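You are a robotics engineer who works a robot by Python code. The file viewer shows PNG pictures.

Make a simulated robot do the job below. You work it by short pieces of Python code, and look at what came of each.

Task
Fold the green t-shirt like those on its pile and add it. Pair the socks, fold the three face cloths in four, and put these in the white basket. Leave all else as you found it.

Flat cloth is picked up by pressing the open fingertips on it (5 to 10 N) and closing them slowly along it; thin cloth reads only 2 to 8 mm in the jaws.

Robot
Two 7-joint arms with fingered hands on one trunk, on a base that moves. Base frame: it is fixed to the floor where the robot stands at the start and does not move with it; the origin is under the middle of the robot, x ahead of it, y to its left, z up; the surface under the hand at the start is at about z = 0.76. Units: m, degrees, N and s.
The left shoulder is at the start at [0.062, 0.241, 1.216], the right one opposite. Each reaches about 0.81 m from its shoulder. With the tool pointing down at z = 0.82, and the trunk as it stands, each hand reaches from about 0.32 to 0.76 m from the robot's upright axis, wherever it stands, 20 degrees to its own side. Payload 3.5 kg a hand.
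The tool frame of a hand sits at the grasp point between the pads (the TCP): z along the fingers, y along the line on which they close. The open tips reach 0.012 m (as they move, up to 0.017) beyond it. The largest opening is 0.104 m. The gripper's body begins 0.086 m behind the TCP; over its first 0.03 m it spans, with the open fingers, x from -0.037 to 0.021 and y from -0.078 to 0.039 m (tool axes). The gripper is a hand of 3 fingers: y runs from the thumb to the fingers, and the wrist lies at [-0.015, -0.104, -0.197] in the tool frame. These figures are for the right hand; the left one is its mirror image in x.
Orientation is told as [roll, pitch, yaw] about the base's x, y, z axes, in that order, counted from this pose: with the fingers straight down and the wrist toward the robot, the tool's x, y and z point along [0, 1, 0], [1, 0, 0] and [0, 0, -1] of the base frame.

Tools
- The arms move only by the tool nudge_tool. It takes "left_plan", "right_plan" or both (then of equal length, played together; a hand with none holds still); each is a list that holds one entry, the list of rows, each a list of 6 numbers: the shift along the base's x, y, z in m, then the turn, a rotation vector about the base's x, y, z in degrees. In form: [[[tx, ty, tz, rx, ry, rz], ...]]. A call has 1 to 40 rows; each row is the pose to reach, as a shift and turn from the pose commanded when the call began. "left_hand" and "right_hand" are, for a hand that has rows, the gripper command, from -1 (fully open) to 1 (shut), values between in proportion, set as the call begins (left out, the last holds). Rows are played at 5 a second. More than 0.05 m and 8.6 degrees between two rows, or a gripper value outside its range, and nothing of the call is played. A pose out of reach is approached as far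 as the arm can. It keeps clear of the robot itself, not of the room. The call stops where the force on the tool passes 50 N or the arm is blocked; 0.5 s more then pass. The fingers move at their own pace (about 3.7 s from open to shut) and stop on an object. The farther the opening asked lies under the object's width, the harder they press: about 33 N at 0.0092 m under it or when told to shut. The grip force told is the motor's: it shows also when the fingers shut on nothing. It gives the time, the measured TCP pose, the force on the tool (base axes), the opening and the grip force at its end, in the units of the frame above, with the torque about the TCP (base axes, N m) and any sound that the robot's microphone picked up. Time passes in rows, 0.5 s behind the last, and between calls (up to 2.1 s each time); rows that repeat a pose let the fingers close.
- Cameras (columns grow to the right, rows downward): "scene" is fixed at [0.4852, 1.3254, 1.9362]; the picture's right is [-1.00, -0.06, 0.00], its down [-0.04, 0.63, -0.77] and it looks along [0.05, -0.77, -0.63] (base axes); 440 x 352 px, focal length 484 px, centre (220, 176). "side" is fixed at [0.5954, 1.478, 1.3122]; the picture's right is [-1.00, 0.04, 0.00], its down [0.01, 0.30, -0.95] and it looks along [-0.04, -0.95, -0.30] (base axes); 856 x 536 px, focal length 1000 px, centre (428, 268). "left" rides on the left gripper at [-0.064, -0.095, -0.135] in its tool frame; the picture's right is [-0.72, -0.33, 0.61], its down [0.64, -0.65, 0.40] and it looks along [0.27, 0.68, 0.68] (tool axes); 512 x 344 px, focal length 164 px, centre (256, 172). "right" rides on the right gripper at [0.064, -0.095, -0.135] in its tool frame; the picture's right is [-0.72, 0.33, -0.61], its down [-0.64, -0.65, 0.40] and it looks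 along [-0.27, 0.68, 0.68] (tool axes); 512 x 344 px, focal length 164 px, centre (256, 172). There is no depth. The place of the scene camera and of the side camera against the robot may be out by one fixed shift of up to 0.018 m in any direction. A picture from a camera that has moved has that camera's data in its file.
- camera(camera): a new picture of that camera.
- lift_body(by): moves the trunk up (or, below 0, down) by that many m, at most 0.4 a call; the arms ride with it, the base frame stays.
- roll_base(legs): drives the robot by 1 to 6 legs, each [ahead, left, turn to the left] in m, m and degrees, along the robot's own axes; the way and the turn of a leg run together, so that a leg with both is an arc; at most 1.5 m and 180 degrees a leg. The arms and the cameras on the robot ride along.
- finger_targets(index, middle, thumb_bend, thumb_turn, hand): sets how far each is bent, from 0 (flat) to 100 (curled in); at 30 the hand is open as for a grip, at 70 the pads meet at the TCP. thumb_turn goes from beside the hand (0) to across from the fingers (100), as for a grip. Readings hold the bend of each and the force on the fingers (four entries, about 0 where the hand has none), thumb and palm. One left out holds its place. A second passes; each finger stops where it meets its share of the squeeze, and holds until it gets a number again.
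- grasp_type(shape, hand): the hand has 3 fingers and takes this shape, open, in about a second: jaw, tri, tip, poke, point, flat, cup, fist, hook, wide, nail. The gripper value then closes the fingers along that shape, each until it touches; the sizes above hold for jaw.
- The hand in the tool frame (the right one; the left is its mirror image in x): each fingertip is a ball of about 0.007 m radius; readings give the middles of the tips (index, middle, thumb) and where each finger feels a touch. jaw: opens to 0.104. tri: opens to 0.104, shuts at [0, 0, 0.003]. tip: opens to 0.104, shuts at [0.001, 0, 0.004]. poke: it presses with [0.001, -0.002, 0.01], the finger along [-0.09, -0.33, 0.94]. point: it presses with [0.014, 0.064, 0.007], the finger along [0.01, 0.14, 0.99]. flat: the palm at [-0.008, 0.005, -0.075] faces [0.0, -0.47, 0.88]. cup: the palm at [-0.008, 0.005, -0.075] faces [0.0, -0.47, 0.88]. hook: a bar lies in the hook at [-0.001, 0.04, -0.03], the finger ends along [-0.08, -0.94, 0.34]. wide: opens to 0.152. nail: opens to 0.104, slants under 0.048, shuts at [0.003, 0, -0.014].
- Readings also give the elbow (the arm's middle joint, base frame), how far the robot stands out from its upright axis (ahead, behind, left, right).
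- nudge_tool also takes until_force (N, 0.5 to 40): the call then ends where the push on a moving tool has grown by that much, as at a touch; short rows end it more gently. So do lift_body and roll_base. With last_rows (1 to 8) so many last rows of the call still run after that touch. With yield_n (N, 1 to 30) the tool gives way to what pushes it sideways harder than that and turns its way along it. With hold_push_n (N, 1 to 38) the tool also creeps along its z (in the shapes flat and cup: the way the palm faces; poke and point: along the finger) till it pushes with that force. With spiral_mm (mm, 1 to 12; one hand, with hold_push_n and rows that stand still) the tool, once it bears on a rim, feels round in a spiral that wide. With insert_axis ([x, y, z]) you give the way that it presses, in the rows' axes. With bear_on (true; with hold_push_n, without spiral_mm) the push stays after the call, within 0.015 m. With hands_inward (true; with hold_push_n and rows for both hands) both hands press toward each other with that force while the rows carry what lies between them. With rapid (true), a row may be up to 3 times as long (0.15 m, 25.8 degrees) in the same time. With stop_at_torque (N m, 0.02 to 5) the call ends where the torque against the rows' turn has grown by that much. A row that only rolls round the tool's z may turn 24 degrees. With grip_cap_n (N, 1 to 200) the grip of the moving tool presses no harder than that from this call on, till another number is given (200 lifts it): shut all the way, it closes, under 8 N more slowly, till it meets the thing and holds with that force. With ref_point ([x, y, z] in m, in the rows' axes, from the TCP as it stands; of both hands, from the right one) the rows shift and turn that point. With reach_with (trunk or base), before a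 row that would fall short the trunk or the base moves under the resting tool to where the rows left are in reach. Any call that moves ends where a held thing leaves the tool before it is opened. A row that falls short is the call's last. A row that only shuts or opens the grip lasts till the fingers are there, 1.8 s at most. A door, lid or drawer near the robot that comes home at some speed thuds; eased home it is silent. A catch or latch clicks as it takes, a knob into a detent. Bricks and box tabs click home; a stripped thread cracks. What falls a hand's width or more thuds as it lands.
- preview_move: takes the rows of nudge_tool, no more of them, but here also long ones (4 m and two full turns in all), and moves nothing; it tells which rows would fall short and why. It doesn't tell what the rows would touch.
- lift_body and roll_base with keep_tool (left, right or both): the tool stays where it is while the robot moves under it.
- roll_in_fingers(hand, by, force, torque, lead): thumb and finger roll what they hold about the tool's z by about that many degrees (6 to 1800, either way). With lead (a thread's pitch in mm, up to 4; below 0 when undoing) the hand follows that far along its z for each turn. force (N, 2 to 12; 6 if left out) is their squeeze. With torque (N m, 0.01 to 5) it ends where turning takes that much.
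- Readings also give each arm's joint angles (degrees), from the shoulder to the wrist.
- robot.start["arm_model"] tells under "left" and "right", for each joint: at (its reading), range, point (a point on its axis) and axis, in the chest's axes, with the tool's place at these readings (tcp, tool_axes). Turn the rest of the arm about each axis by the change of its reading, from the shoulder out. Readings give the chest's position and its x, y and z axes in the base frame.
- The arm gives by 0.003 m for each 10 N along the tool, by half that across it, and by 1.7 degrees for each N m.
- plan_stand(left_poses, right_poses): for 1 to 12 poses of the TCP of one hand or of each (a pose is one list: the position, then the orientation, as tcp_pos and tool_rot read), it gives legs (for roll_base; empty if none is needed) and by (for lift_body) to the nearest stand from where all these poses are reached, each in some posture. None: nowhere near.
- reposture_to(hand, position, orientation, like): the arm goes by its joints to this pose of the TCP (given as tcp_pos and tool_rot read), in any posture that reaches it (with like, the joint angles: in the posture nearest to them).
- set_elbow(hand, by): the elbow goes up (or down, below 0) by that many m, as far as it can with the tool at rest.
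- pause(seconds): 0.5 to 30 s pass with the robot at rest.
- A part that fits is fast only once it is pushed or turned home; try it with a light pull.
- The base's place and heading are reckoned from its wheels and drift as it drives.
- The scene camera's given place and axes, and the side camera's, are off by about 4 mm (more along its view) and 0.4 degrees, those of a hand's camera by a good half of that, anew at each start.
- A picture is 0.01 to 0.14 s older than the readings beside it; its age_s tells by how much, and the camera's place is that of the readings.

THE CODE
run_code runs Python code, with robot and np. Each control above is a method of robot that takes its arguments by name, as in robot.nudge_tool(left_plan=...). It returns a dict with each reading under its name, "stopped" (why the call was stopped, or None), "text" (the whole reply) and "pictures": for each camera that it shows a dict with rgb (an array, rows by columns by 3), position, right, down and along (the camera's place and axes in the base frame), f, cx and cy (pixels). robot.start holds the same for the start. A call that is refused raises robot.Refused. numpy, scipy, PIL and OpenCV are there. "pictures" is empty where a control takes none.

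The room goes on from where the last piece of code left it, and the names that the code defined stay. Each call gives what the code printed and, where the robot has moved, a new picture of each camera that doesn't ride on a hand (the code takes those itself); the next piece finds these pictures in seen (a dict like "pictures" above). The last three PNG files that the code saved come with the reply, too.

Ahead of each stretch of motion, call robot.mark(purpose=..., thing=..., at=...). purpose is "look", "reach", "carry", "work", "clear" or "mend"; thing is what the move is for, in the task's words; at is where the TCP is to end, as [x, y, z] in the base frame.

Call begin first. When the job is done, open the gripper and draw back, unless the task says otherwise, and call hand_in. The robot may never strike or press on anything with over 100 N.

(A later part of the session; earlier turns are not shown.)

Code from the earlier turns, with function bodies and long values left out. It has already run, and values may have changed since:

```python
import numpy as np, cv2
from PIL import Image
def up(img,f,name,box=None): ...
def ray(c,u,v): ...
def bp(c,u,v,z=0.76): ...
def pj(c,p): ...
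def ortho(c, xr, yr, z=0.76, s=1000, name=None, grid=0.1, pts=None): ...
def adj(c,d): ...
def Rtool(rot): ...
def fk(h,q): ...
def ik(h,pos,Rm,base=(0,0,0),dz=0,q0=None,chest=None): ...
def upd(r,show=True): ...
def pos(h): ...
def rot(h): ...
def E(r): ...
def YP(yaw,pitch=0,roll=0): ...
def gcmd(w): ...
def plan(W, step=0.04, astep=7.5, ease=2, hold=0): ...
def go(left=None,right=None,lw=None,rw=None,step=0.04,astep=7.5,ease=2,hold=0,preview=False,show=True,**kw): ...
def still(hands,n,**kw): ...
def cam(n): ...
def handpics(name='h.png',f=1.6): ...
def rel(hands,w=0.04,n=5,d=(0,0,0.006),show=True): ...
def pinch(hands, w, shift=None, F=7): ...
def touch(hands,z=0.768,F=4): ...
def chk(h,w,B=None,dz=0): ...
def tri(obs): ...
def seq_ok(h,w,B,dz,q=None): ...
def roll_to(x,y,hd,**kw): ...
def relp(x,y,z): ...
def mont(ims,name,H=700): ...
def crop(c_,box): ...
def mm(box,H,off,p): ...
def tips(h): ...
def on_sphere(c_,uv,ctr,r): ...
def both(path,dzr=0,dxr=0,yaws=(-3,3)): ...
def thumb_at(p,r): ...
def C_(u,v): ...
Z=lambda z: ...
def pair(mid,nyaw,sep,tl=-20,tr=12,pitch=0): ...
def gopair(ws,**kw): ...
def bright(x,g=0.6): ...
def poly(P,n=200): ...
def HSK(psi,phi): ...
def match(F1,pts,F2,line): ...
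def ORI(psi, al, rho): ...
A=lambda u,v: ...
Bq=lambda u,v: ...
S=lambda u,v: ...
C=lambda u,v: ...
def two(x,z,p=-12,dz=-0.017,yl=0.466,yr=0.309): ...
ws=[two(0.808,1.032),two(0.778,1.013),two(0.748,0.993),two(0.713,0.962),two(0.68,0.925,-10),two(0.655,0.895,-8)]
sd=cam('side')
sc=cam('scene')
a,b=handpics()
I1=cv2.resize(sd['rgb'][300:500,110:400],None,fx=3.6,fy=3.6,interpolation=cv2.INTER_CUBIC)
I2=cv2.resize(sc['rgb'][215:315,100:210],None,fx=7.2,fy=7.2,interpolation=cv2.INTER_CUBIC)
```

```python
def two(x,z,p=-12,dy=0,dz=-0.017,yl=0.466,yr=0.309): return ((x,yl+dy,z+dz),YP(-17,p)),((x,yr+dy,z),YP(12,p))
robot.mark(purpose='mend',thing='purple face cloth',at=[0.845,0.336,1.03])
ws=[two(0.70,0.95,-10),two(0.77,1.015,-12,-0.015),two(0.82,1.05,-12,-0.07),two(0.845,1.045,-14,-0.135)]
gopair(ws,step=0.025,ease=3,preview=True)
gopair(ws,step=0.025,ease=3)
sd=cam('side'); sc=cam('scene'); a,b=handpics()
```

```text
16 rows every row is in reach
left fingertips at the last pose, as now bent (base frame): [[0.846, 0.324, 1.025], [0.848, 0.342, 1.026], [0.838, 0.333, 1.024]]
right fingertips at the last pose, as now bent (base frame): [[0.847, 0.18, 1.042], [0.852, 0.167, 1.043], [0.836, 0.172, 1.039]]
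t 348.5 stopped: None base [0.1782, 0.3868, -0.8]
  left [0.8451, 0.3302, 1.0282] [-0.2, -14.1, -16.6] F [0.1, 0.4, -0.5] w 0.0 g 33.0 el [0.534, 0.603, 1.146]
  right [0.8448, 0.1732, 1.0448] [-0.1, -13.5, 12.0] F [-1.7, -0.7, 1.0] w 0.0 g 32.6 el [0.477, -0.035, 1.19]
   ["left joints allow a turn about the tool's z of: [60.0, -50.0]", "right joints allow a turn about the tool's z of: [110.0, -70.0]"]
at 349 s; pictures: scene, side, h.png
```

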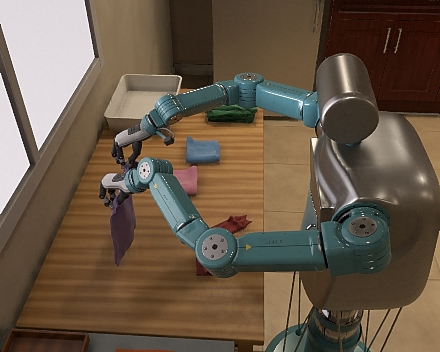

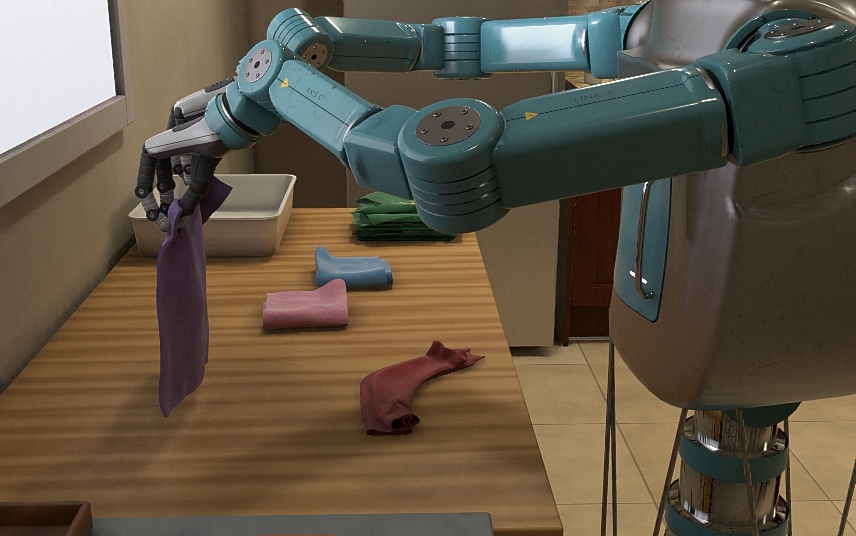

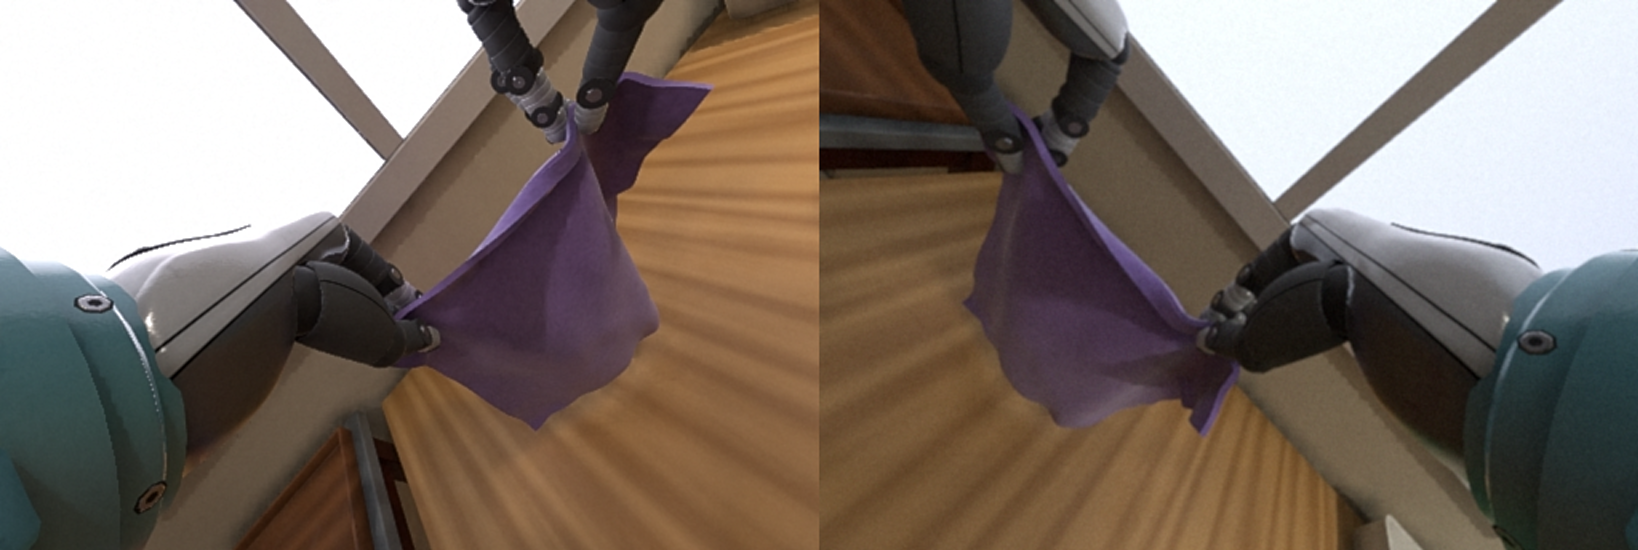

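```python
robot.mark(purpose='work',thing='purple face cloth',at=[0.76,0.476,0.968])
ws=[two(0.843,1.03,-14,-0.125,0.004),two(0.836,1.016,-14,-0.095,0.006),two(0.822,1.010,-13,-0.055,0.0),two(0.802,1.004,-12,-0.02,-0.012),two(0.765,0.987,-12,0.012,-0.017)]
gopair(ws,step=0.014,ease=2)
sd=cam('side'); sc=cam('scene'); a,b=handpics()
I1=cv2.resize(sd['rgb'][280:500,110:400],None,fx=3.6,fy=3.6,interpolation=cv2.INTER_CUBIC); I2=cv2.resize(sc['rgb'][205:315,100:210],None,fx=7.2,fy=7.2,interpolation=cv2.INTER_CUBIC)
Image.fromarray(bright(np.concatenate([I1,I2],1))).save('s.png')
```

```text
t 352.3 stopped: None base [0.1782, 0.3868, -0.8]
  left [0.7651, 0.4784, 0.97] [0.3, -11.9, -17.1] F [1.1, -0.5, 0.0] w 0.0 g 32.7 el [0.481, 0.765, 1.094]
  right [0.7651, 0.3222, 0.9869] [0.0, -12.4, 12.1] F [-1.3, 0.1, 1.0] w 0.0 g 33.3 el [0.506, 0.025, 1.153]
   ["left joints allow a turn about the tool's z of: [120.0, -140.0]", "right joints allow a turn about the tool's z of: [120.0, -120.0]"]
at 352 s; pictures: scene, side, h.png, s.png
```

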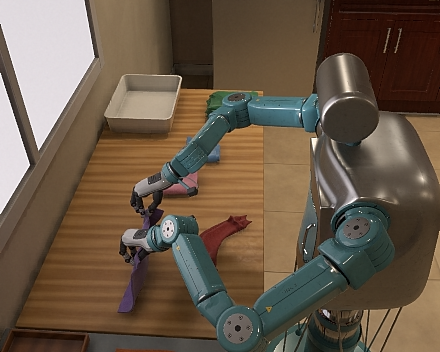

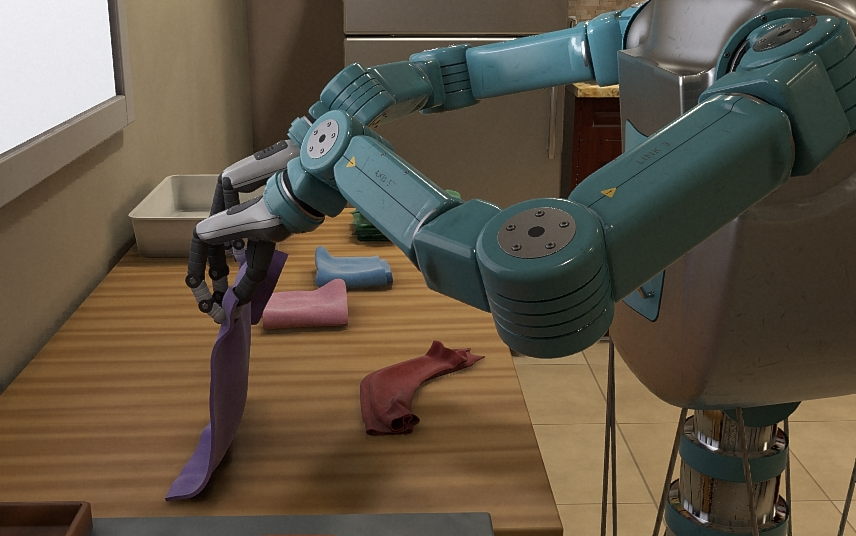

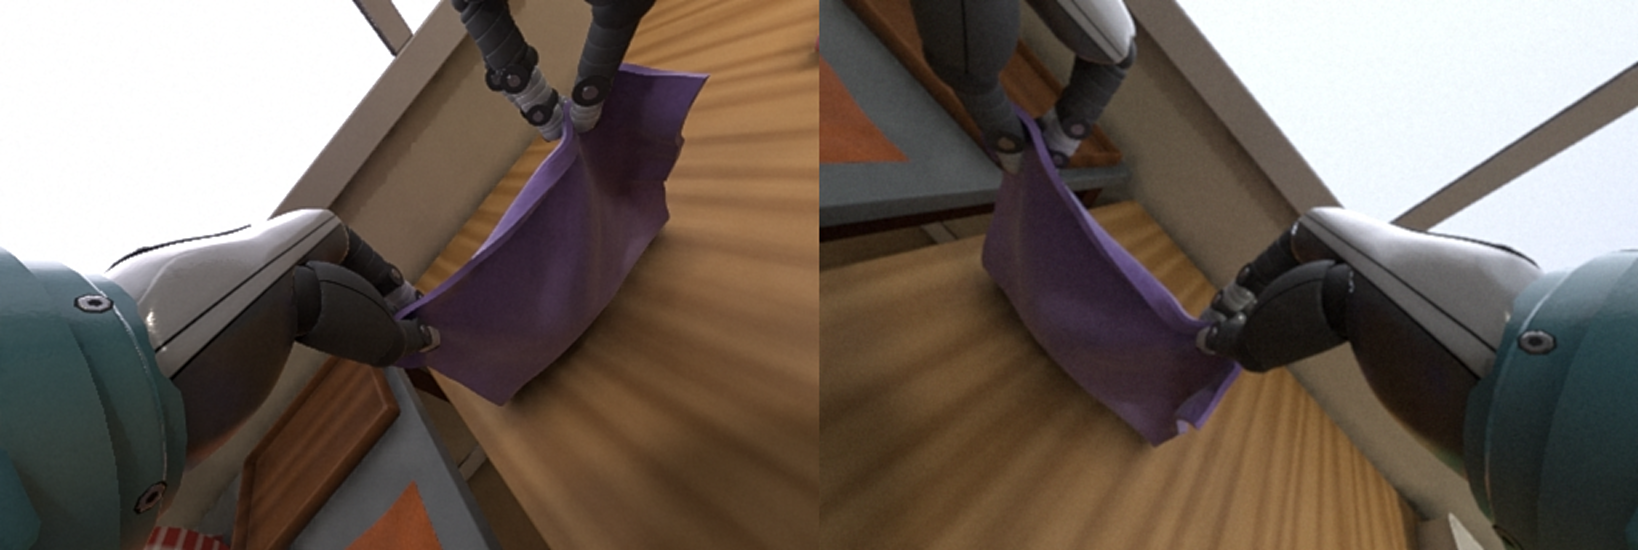

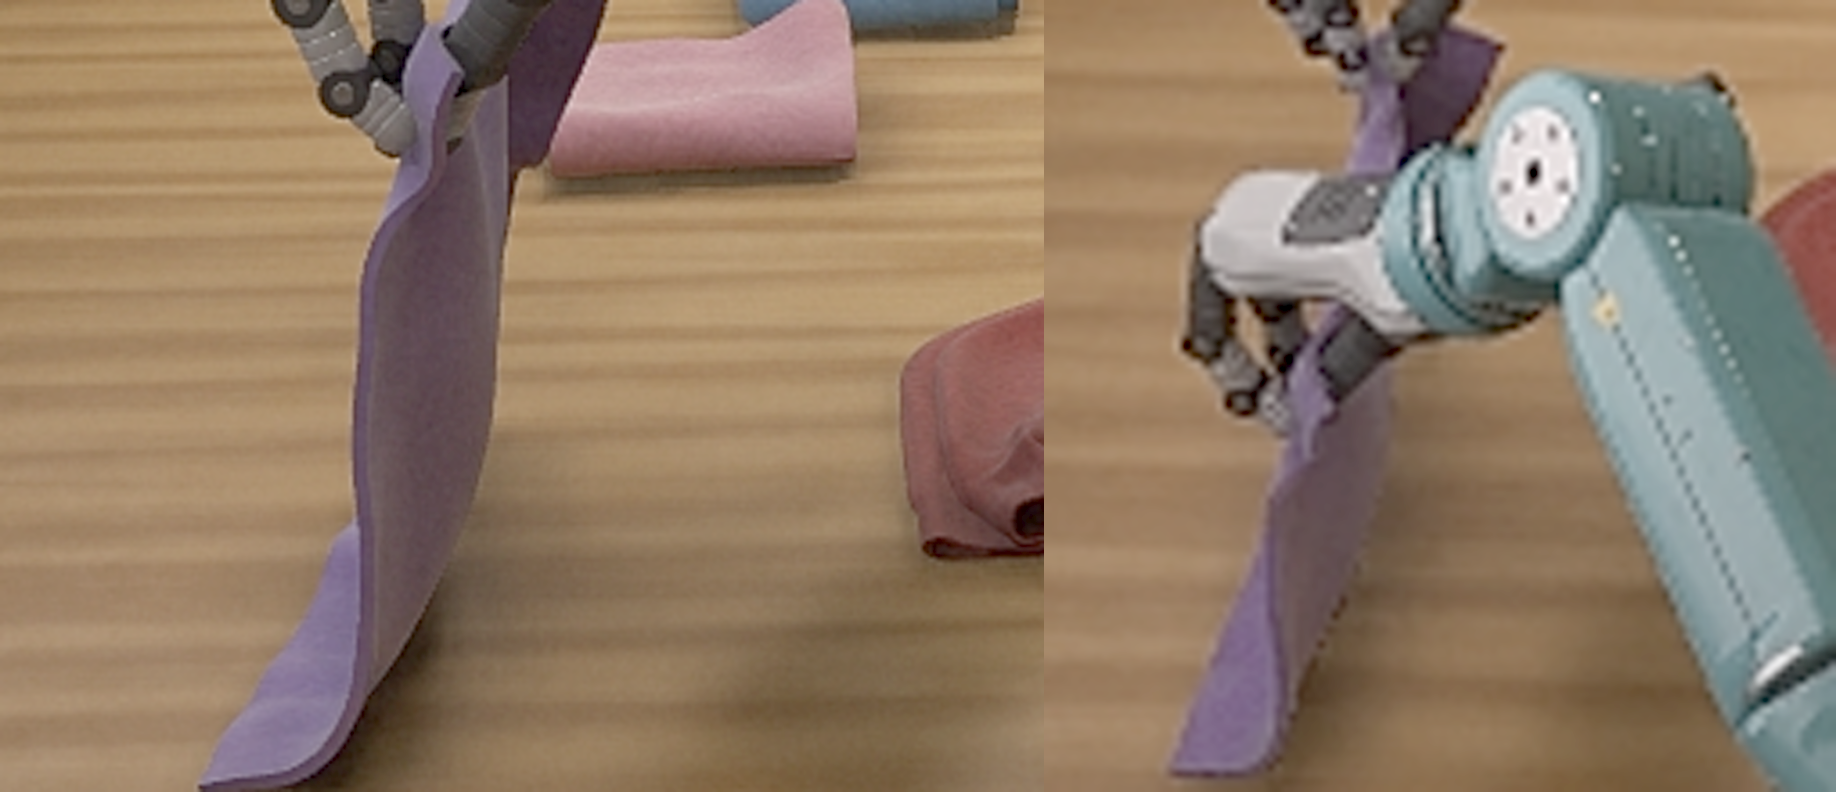

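```python
robot.mark(purpose='work',thing='purple face cloth',at=[0.662,0.478,0.878])
ws=[two(0.725,0.958,-11,0.012),two(0.69,0.925,-10,0.012),two(0.662,0.895,-8,0.012)]
gopair(ws,step=0.018,ease=2)
sd=cam('side'); sc=cam('scene'); a,b=handpics()
I1=cv2.resize(sd['rgb'][300:520,110:400],None,fx=3.6,fy=3.6,interpolation=cv2.INTER_CUBIC); I2=cv2.resize(sc['rgb'][215:325,100:210],None,fx=7.2,fy=7.2,interpolation=cv2.INTER_CUBIC)
Image.fromarray(bright(np.concatenate([I1,I2],1))).save('s.png')
ortho(sc,(0.58,0.90),(0.15,0.60),z=0.765,s=2200,name='o.png',grid=0.05)
```

```text
t 354.8 stopped: None base [0.1782, 0.3868, -0.8]
  left [0.6621, 0.4784, 0.8783] [-0.3, -8.4, -16.9] F [0.3, -0.1, 0.8] w 0.0 g 32.8 el [0.431, 0.79, 1.046]
  right [0.6621, 0.3205, 0.8949] [0.0, -8.1, 11.8] F [-0.5, -0.5, 0.6] w 0.0 g 32.9 el [0.477, 0.006, 1.1]
   ["left joints allow a turn about the tool's z of: [220.0, -60.0]", "right joints allow a turn about the tool's z of: [110.0, -60.0]"]
at 355 s; pictures: scene, side, h.png, s.png, o.png
```

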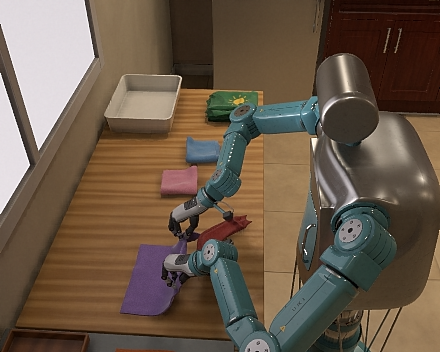

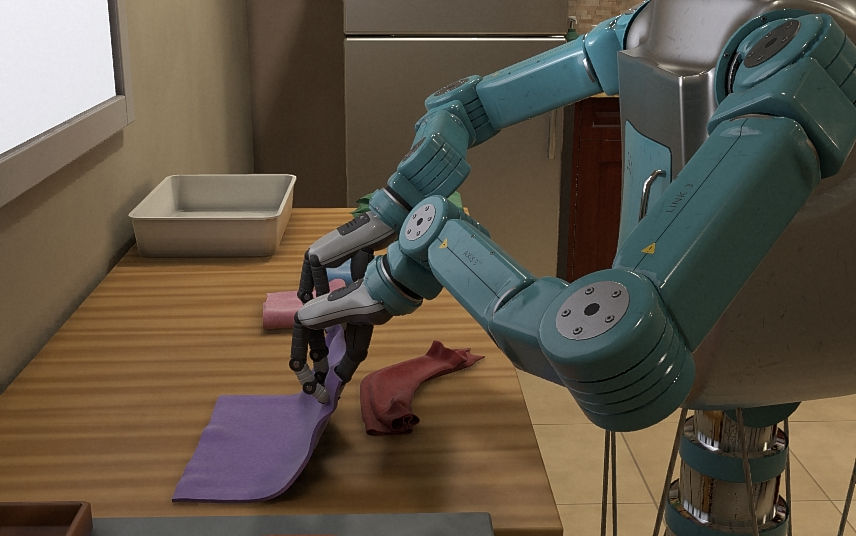

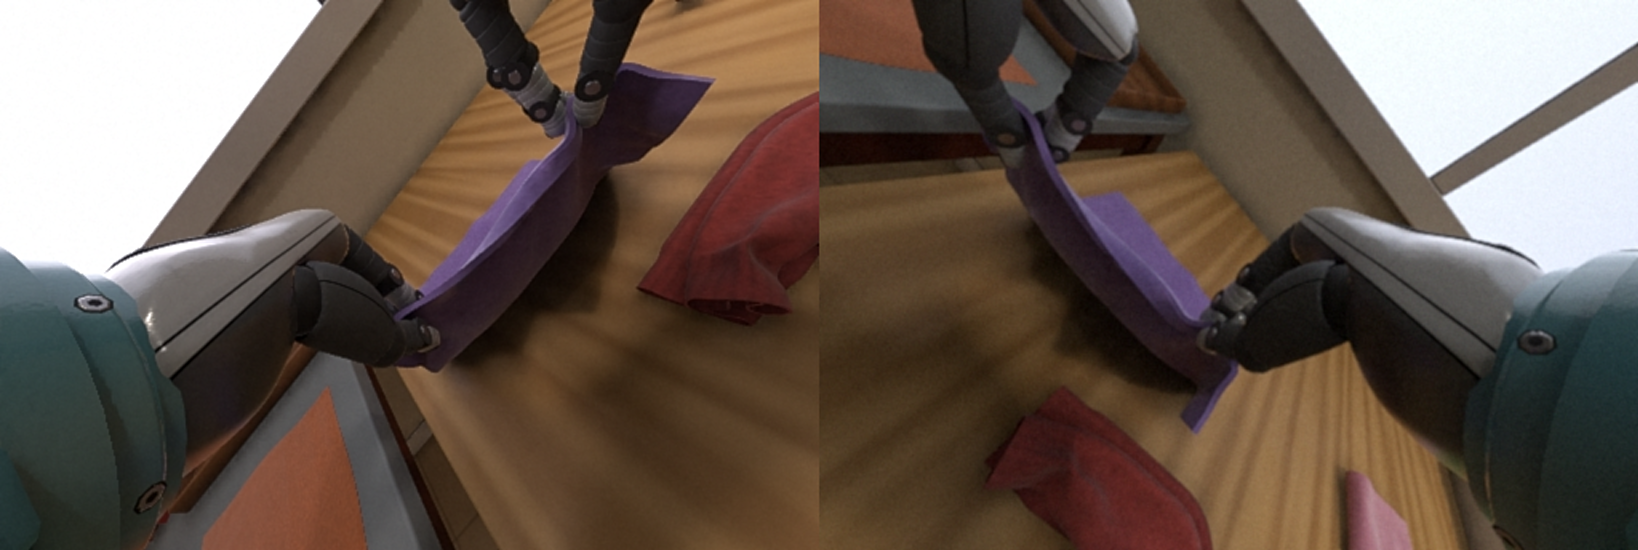

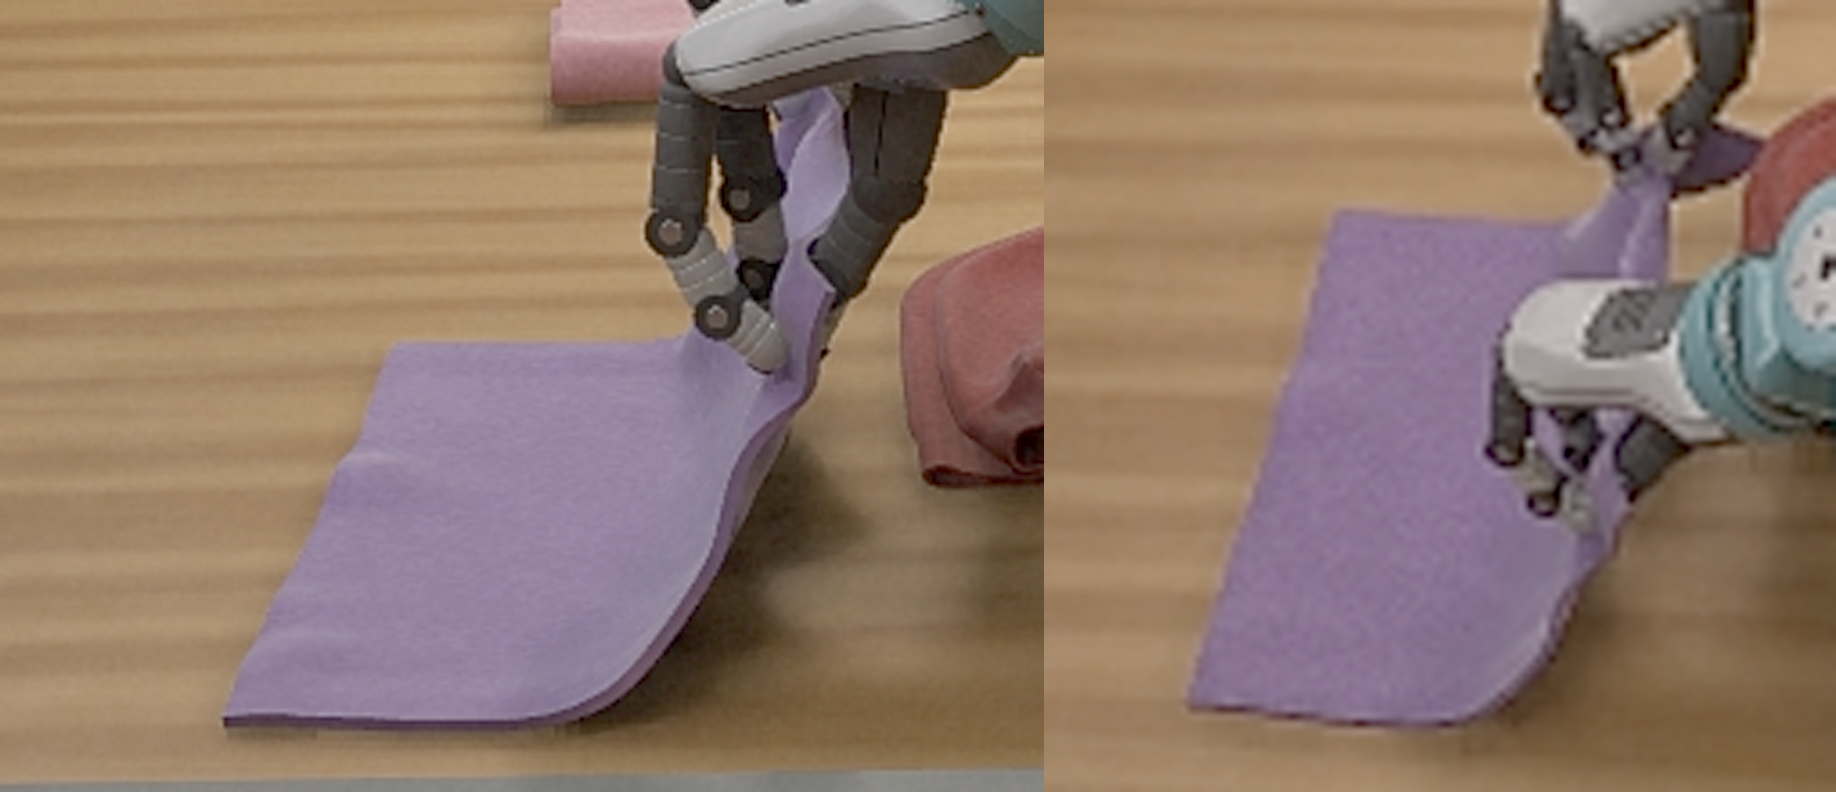

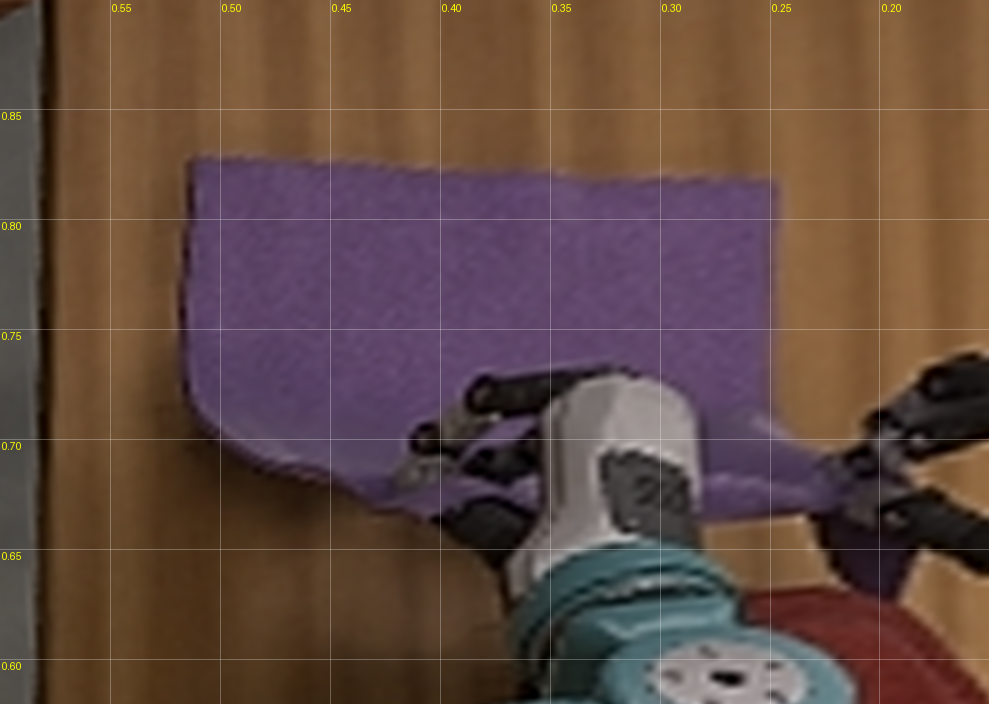

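```python
print(bp(b,(1118-819.2)/1.6,193/1.6,0.765),bp(a,528/1.6,160/1.6,0.765))
robot.mark(purpose='work',thing='purple face cloth',at=[0.777,0.477,0.788])
L=[((0.703,0.478,0.870),YP(-17,-4)),((0.74,0.478,0.843),YP(-17,2)),((0.765,0.477,0.814),YP(-17,7)),((0.777,0.477,0.789),YP(-17,10))]
R_=[((0.705,0.320,0.886),YP(12,-4)),((0.745,0.319,0.856),YP(12,2)),((0.773,0.318,0.82),YP(12,7)),((0.787,0.318,0.789),YP(12,10))]
go(left=L,right=R_,step=0.018,preview=True)
go(left=L,right=R_,step=0.018)
sd=cam('side'); sc=cam('scene'); a,b=handpics()
I1=cv2.resize(sd['rgb'][330:520,140:340],None,fx=4,fy=4,interpolation=cv2.INTER_CUBIC); I2=cv2.resize(sc['rgb'][225:320,105:200],None,fx=8,fy=8,interpolation=cv2.INTER_CUBIC)
Image.fromarray(bright(np.concatenate([I1,I2],1))).save('s.png')
```

```text
[0.82325237 0.5064104  0.765     ] [0.8203896  0.23564267 0.765     ]
12 rows every row is in reach
left fingertips at the last pose, as now bent (base frame): [[0.777, 0.47, 0.785], [0.779, 0.489, 0.787], [0.768, 0.479, 0.787]]
right fingertips at the last pose, as now bent (base frame): [[0.788, 0.324, 0.785], [0.793, 0.311, 0.785], [0.777, 0.316, 0.788]]
t 357.8 stopped: None base [0.1782, 0.3868, -0.8]
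  left [0.7769, 0.4763, 0.7895] [0.0, 10.1, -17.3] F [0.0, -1.3, 0.0] w 0.0 g 33.0 el [0.497, 0.675, 1.061]
  right [0.786, 0.3183, 0.7895] [-0.1, 10.3, 12.1] F [0.6, 1.1, -0.6] w 0.0 g 33.4 el [0.511, 0.129, 1.089]
   ["left joints allow a turn about the tool's z of: [40.0, -60.0]", "right joints allow a turn about the tool's z of: [40.0, -30.0]"]
at 358 s; pictures: scene, side, h.png, s.png
```

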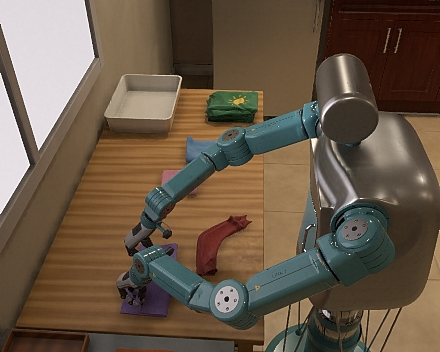

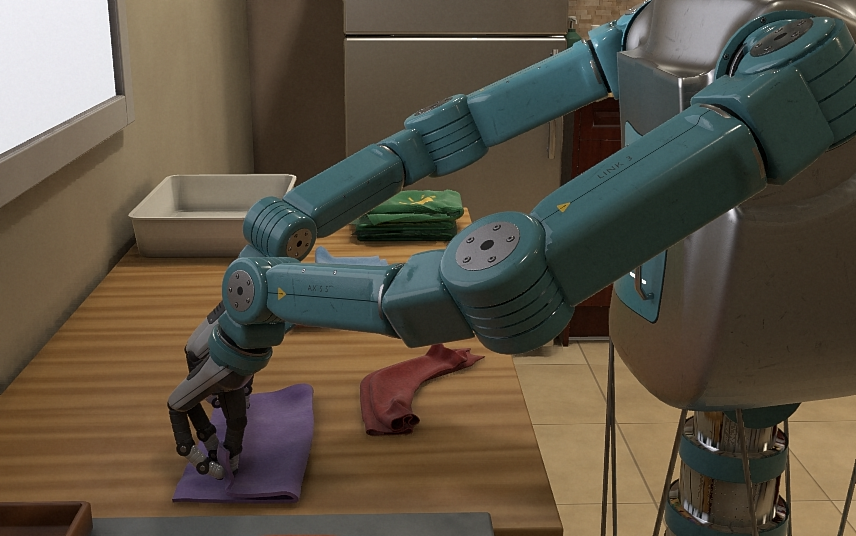

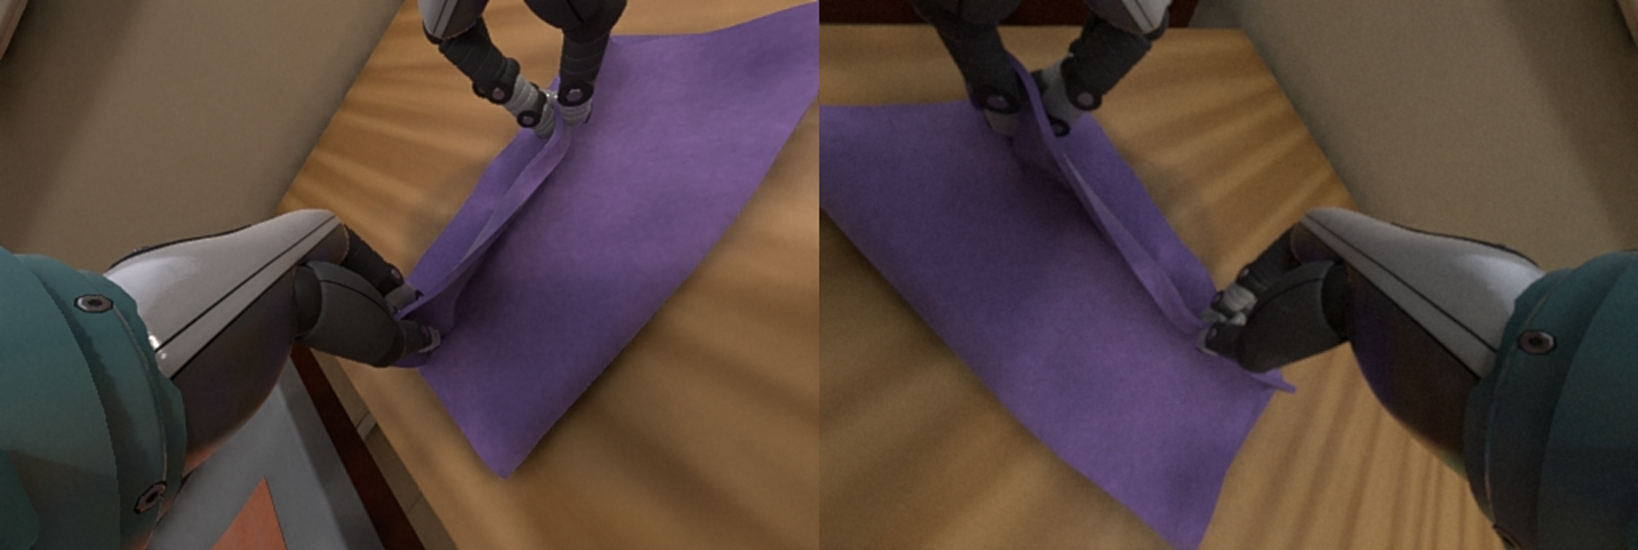

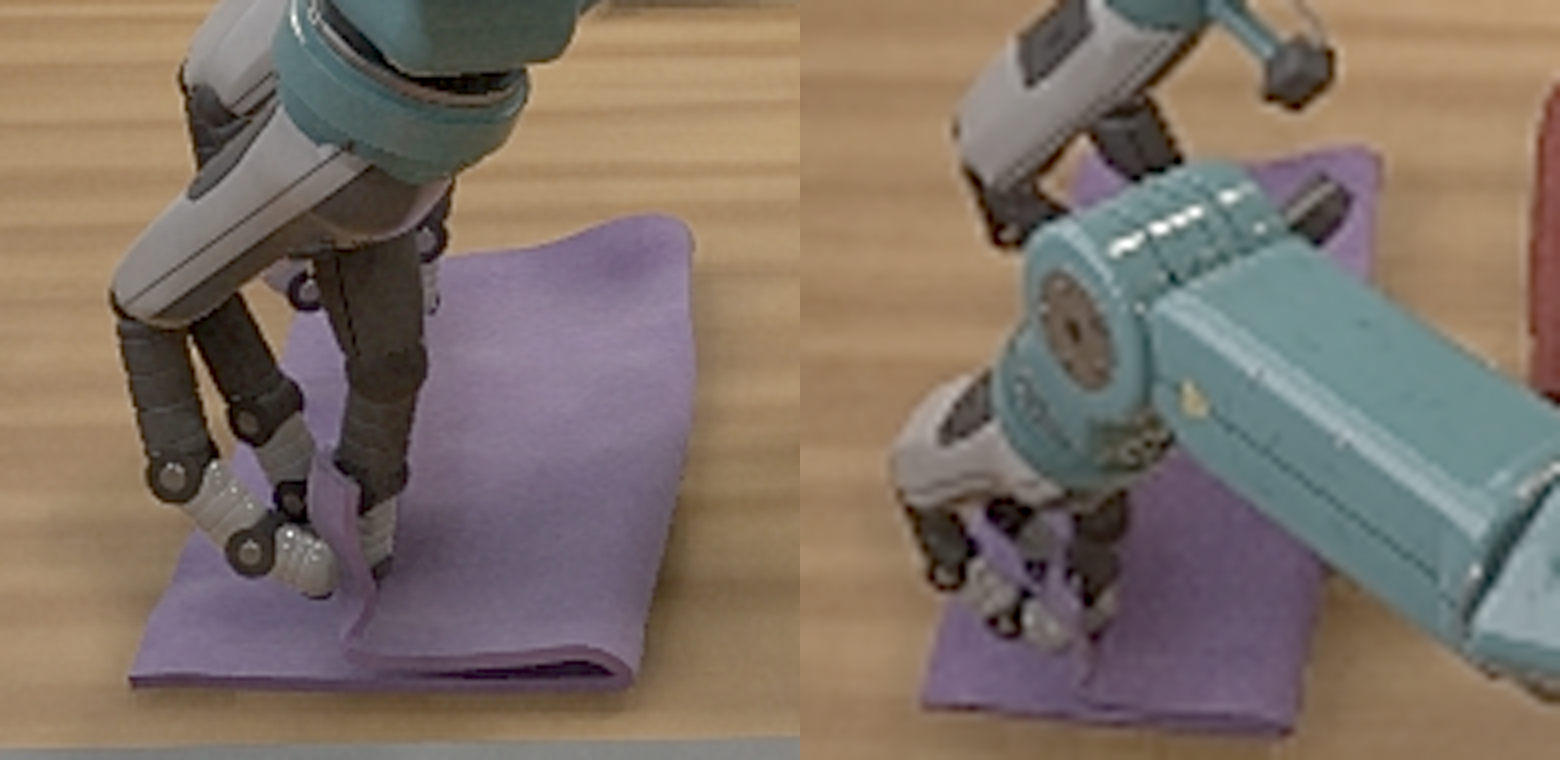

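```python
robot.mark(purpose='clear',thing='purple face cloth',at=[0.852,0.474,0.825])
L=[((0.79,0.477,0.801),YP(-17,6)),((0.815,0.476,0.803),YP(-17,0)),((0.842,0.475,0.797),YP(-17,-6)),((0.85,0.474,0.825),YP(-17,-8))]
R_=[((0.799,0.318,0.797),YP(12,6)),((0.82,0.317,0.797),YP(12,0)),((0.842,0.316,0.794),YP(12,-6)),((0.85,0.315,0.825),YP(12,-8))]
go(left=L,right=R_,step=0.008,astep=3,ease=1,preview=True)
go(left=L,right=R_,lw=0.03,rw=0.03,step=0.007,astep=3,ease=2)
sd=cam('side'); sc=cam('scene'); a,b=handpics()
I1=cv2.resize(sd['rgb'][330:520,140:340],None,fx=4,fy=4,interpolation=cv2.INTER_CUBIC); I2=cv2.resize(sc['rgb'][225:320,105:200],None,fx=8,fy=8,interpolation=cv2.INTER_CUBIC)
Image.fromarray(bright(np.concatenate([I1,I2],1))).save('s.png')
```

```text
14 rows every row is in reach
left fingertips at the last pose, as now bent (base frame): [[0.85, 0.468, 0.821], [0.852, 0.486, 0.822], [0.842, 0.477, 0.82]]
right fingertips at the last pose, as now bent (base frame): [[0.853, 0.321, 0.821], [0.858, 0.308, 0.822], [0.84, 0.312, 0.82]]
t 361.5 stopped: None base [0.1782, 0.3868, -0.8]
  left [0.85, 0.4745, 0.8247] [-0.2, -7.7, -16.8] F [0.2, -0.1, -0.2] w 0.0311 g 0.1 el [0.501, 0.675, 1.067]
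  right [0.851, 0.3144, 0.8249] [-0.2, -8.2, 12.2] F [-0.8, -0.3, 0.0] w 0.0311 g 0.1 el [0.511, 0.115, 1.092]
   ["left joints allow a turn about the tool's z of: [10.0, -60.0]", "right joints allow a turn about the tool's z of: [50.0, -10.0]"]
at 362 s; pictures: scene, side, h.png, s.png
```

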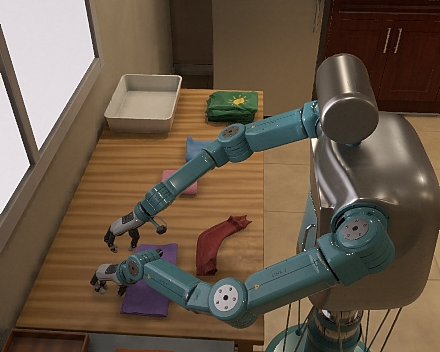

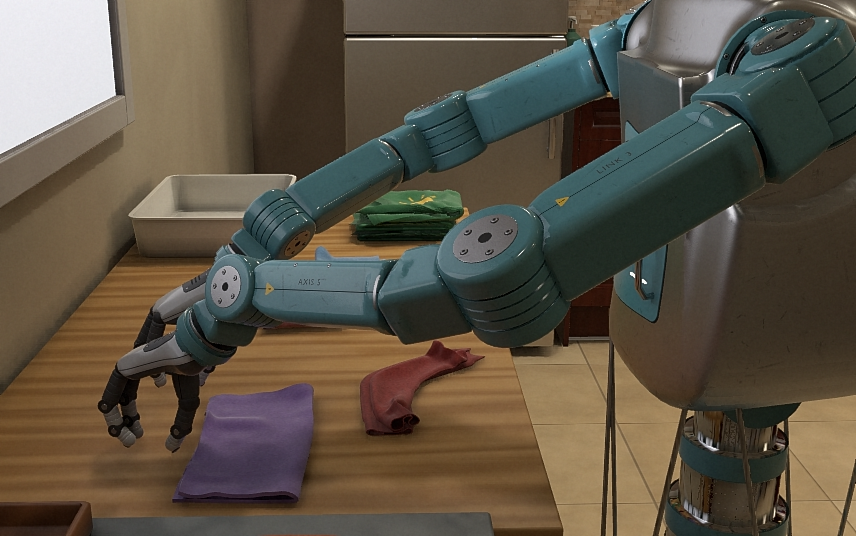

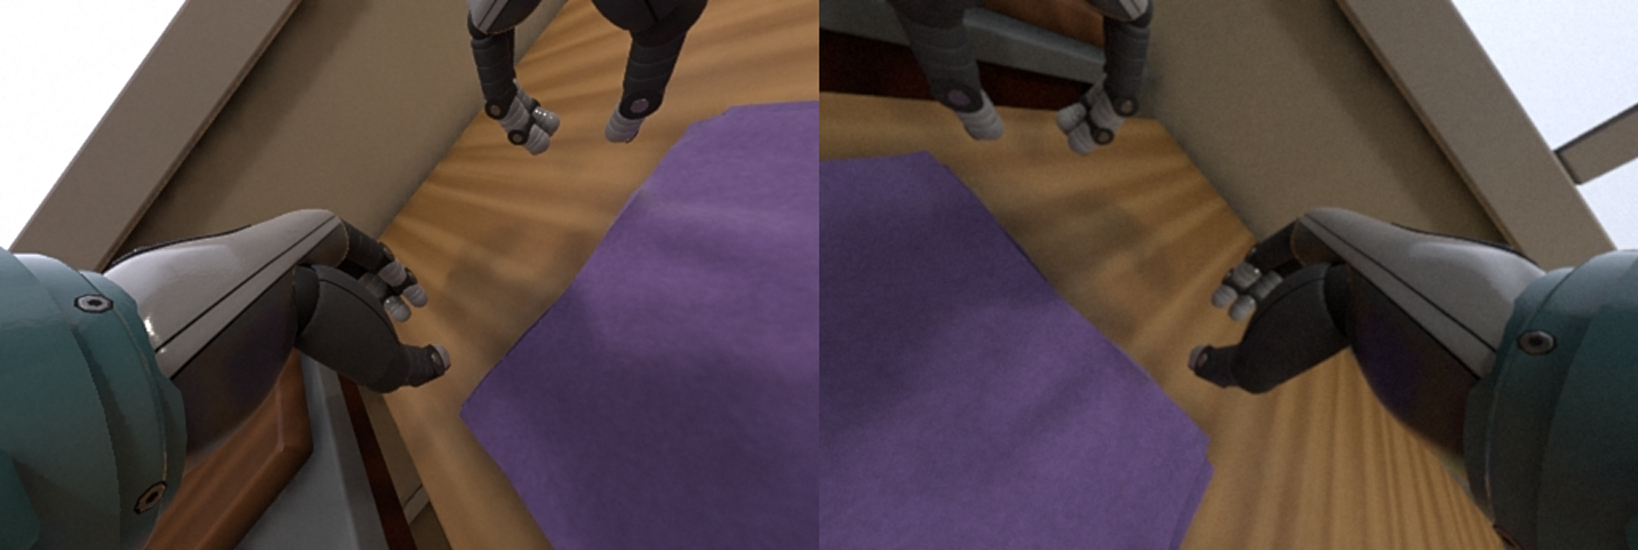

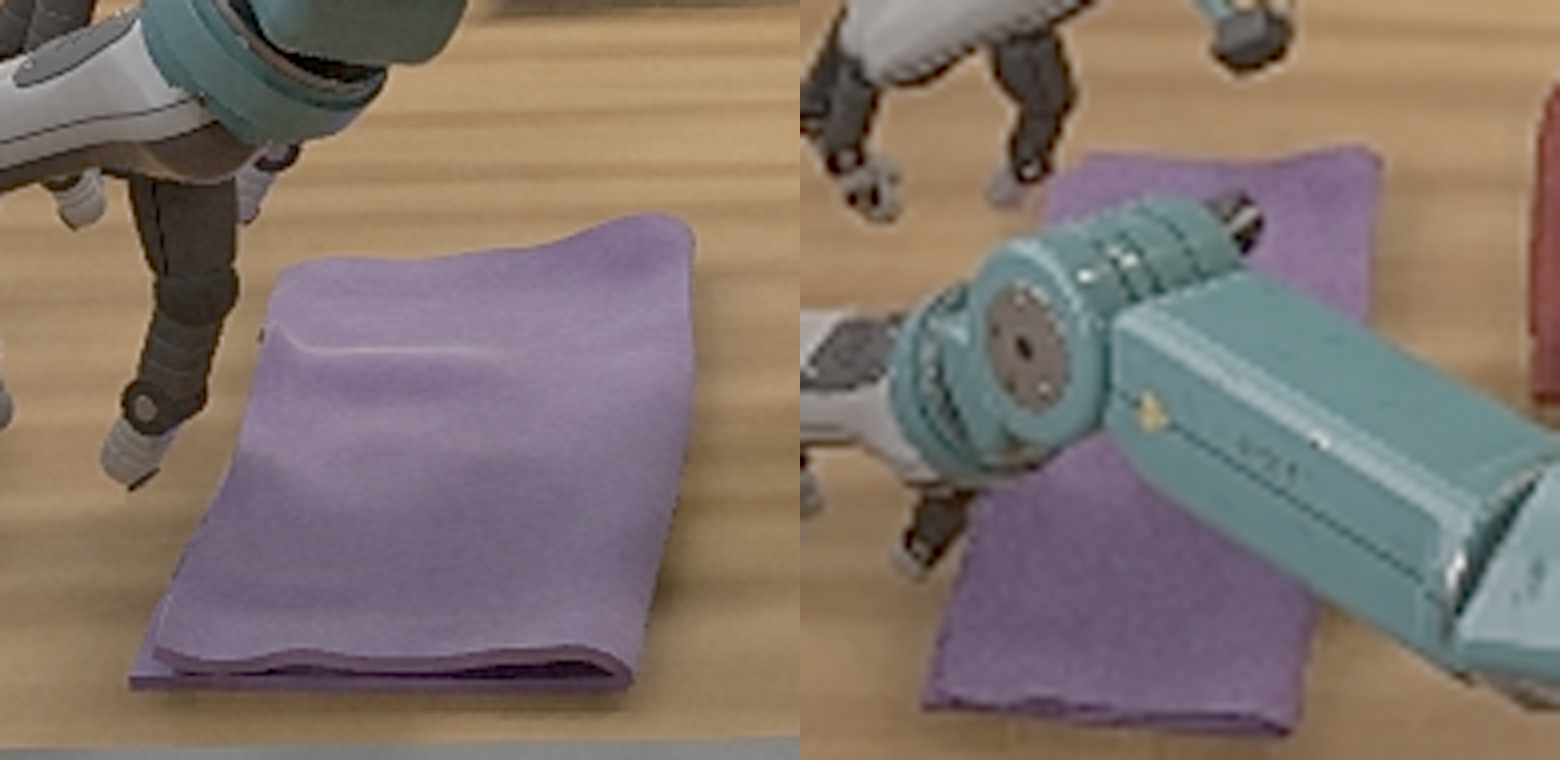

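```python
L=[((0.83,0.482,0.845),YP(-35,-6)),((0.757,0.485,0.835),YP(-88,0))]
R_=[((0.80,0.30,0.87),YP(22,-6)),((0.548,0.305,0.90),YP(65,0))]
go(left=L,right=R_,preview=True)
B2=(0.215,0.25,0)
chk('left',[L[1],((0.757,0.48,0.777),YP(-88,0)),((0.757,0.40,0.84),YP(-88,8)),((0.757,0.32,0.802),YP(-88,25))],B2)
chk('right',[((0.585,0.168,0.90),YP(65,0)),((0.585,0.21,0.777),YP(65,0))],B2)
```

```text
12 rows every row is in reach
left fingertips at the last pose, as now bent (base frame): [[0.751, 0.463, 0.831], [0.768, 0.463, 0.831], [0.756, 0.508, 0.832]]
right fingertips at the last pose, as now bent (base frame): [[0.552, 0.328, 0.896], [0.567, 0.321, 0.896], [0.538, 0.284, 0.897]]
left [0.757 0.485 0.835] [  0.   0. -88.] [ 57.  33. -46.  59.  89. -79. -78.] 0.0 [0.49 0.64 1.06]
left [0.757 0.48  0.777] [  0.   0. -88.] [ 55.  27. -47.  47.  88. -74. -87.] 0.0 [0.5  0.61 1.05]
left [0.757 0.4   0.84 ] [  0.   8. -88.] [ 60.  24. -53.  65.  77. -77. -61.] 0.0 [0.52 0.59 1.06]
left [0.757 0.32  0.802] [  0.  25. -88.] [ 66.   4. -65.  48.  62. -76. -51.] 0.0 [0.54 0.49 1.07]
right [0.585 0.168 0.9  ] [ 0.  0. 65.] [  83.   49. -101.  128.   55.  -44.   24.] 0.0 [ 0.49 -0.2   1.16]
right [0.585 0.21  0.777] [ 0.  0. 65.] [  66.   36. -102.  110.   37.  -38.   28.] 0.0 [ 0.5  -0.15  1.08]
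at 362 s; pictures: scene, side
```

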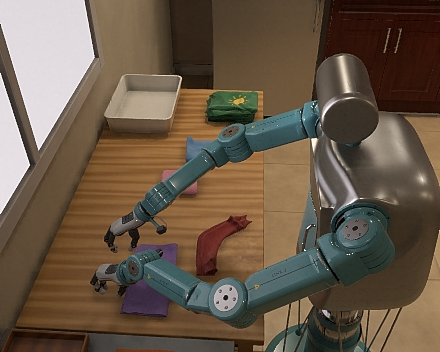

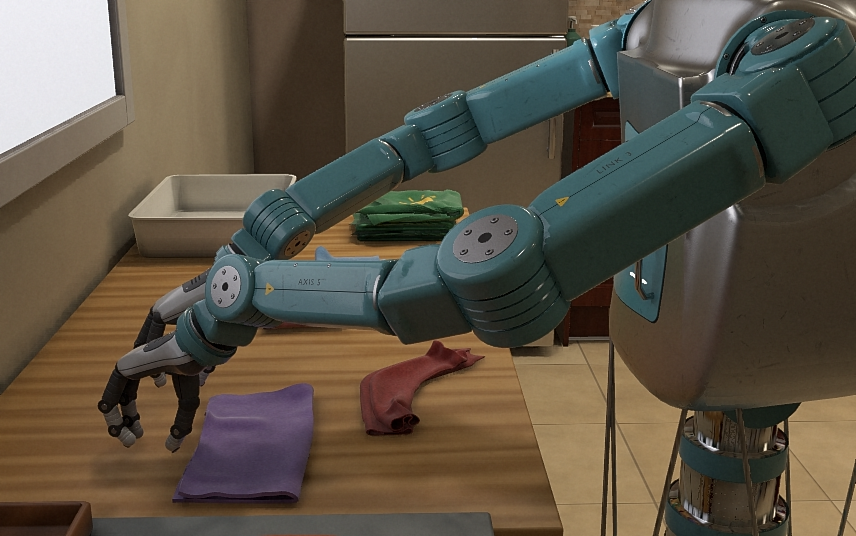

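```python
robot.mark(purpose='reach',thing='purple face cloth',at=[0.757,0.485,0.835])
go(left=L,right=R_,lw=0.05,rw=0.058)
roll_to(0.213,0.25,0,keep_tool='left')
a,b=handpics()
sc=cam('scene')
o1=ortho(a,(0.65,0.87),(0.20,0.56),z=0.769,s=2400,name='o.png',grid=0.05)
```

```text
t 364.3 stopped: None base [0.1782, 0.3868, -0.8]
  left [0.7567, 0.4849, 0.8354] [0.3, 0.0, -88.1] F [1.3, -0.4, -0.5] w 0.0493 g 0.1 el [0.51, 0.684, 1.089]
  right [0.547, 0.3052, 0.9001] [0.3, 0.3, 64.9] F [0.1, 0.6, -0.5] w 0.0563 g 0.0 el [0.448, -0.061, 1.153]
   ["left joints allow a turn about the tool's z of: [10.0, -170.0]", "right joints allow a turn about the tool's z of: [130.0, -200.0]"]
t 367.9 stopped: None base [0.2132, 0.252, 0.4]
  left [0.7556, 0.4822, 0.8345] [0.3, 0.0, -88.1] F [0.1, -0.3, 0.2] w 0.0493 g 0.2 el [0.498, 0.643, 1.086]
  right [0.5835, 0.1706, 0.9] [0.4, 0.3, 65.7] F [-0.3, 0.4, -0.8] w 0.0563 g 0.0 el [0.489, -0.196, 1.153]
at 368 s; pictures: scene, side, h.png, o.png
```

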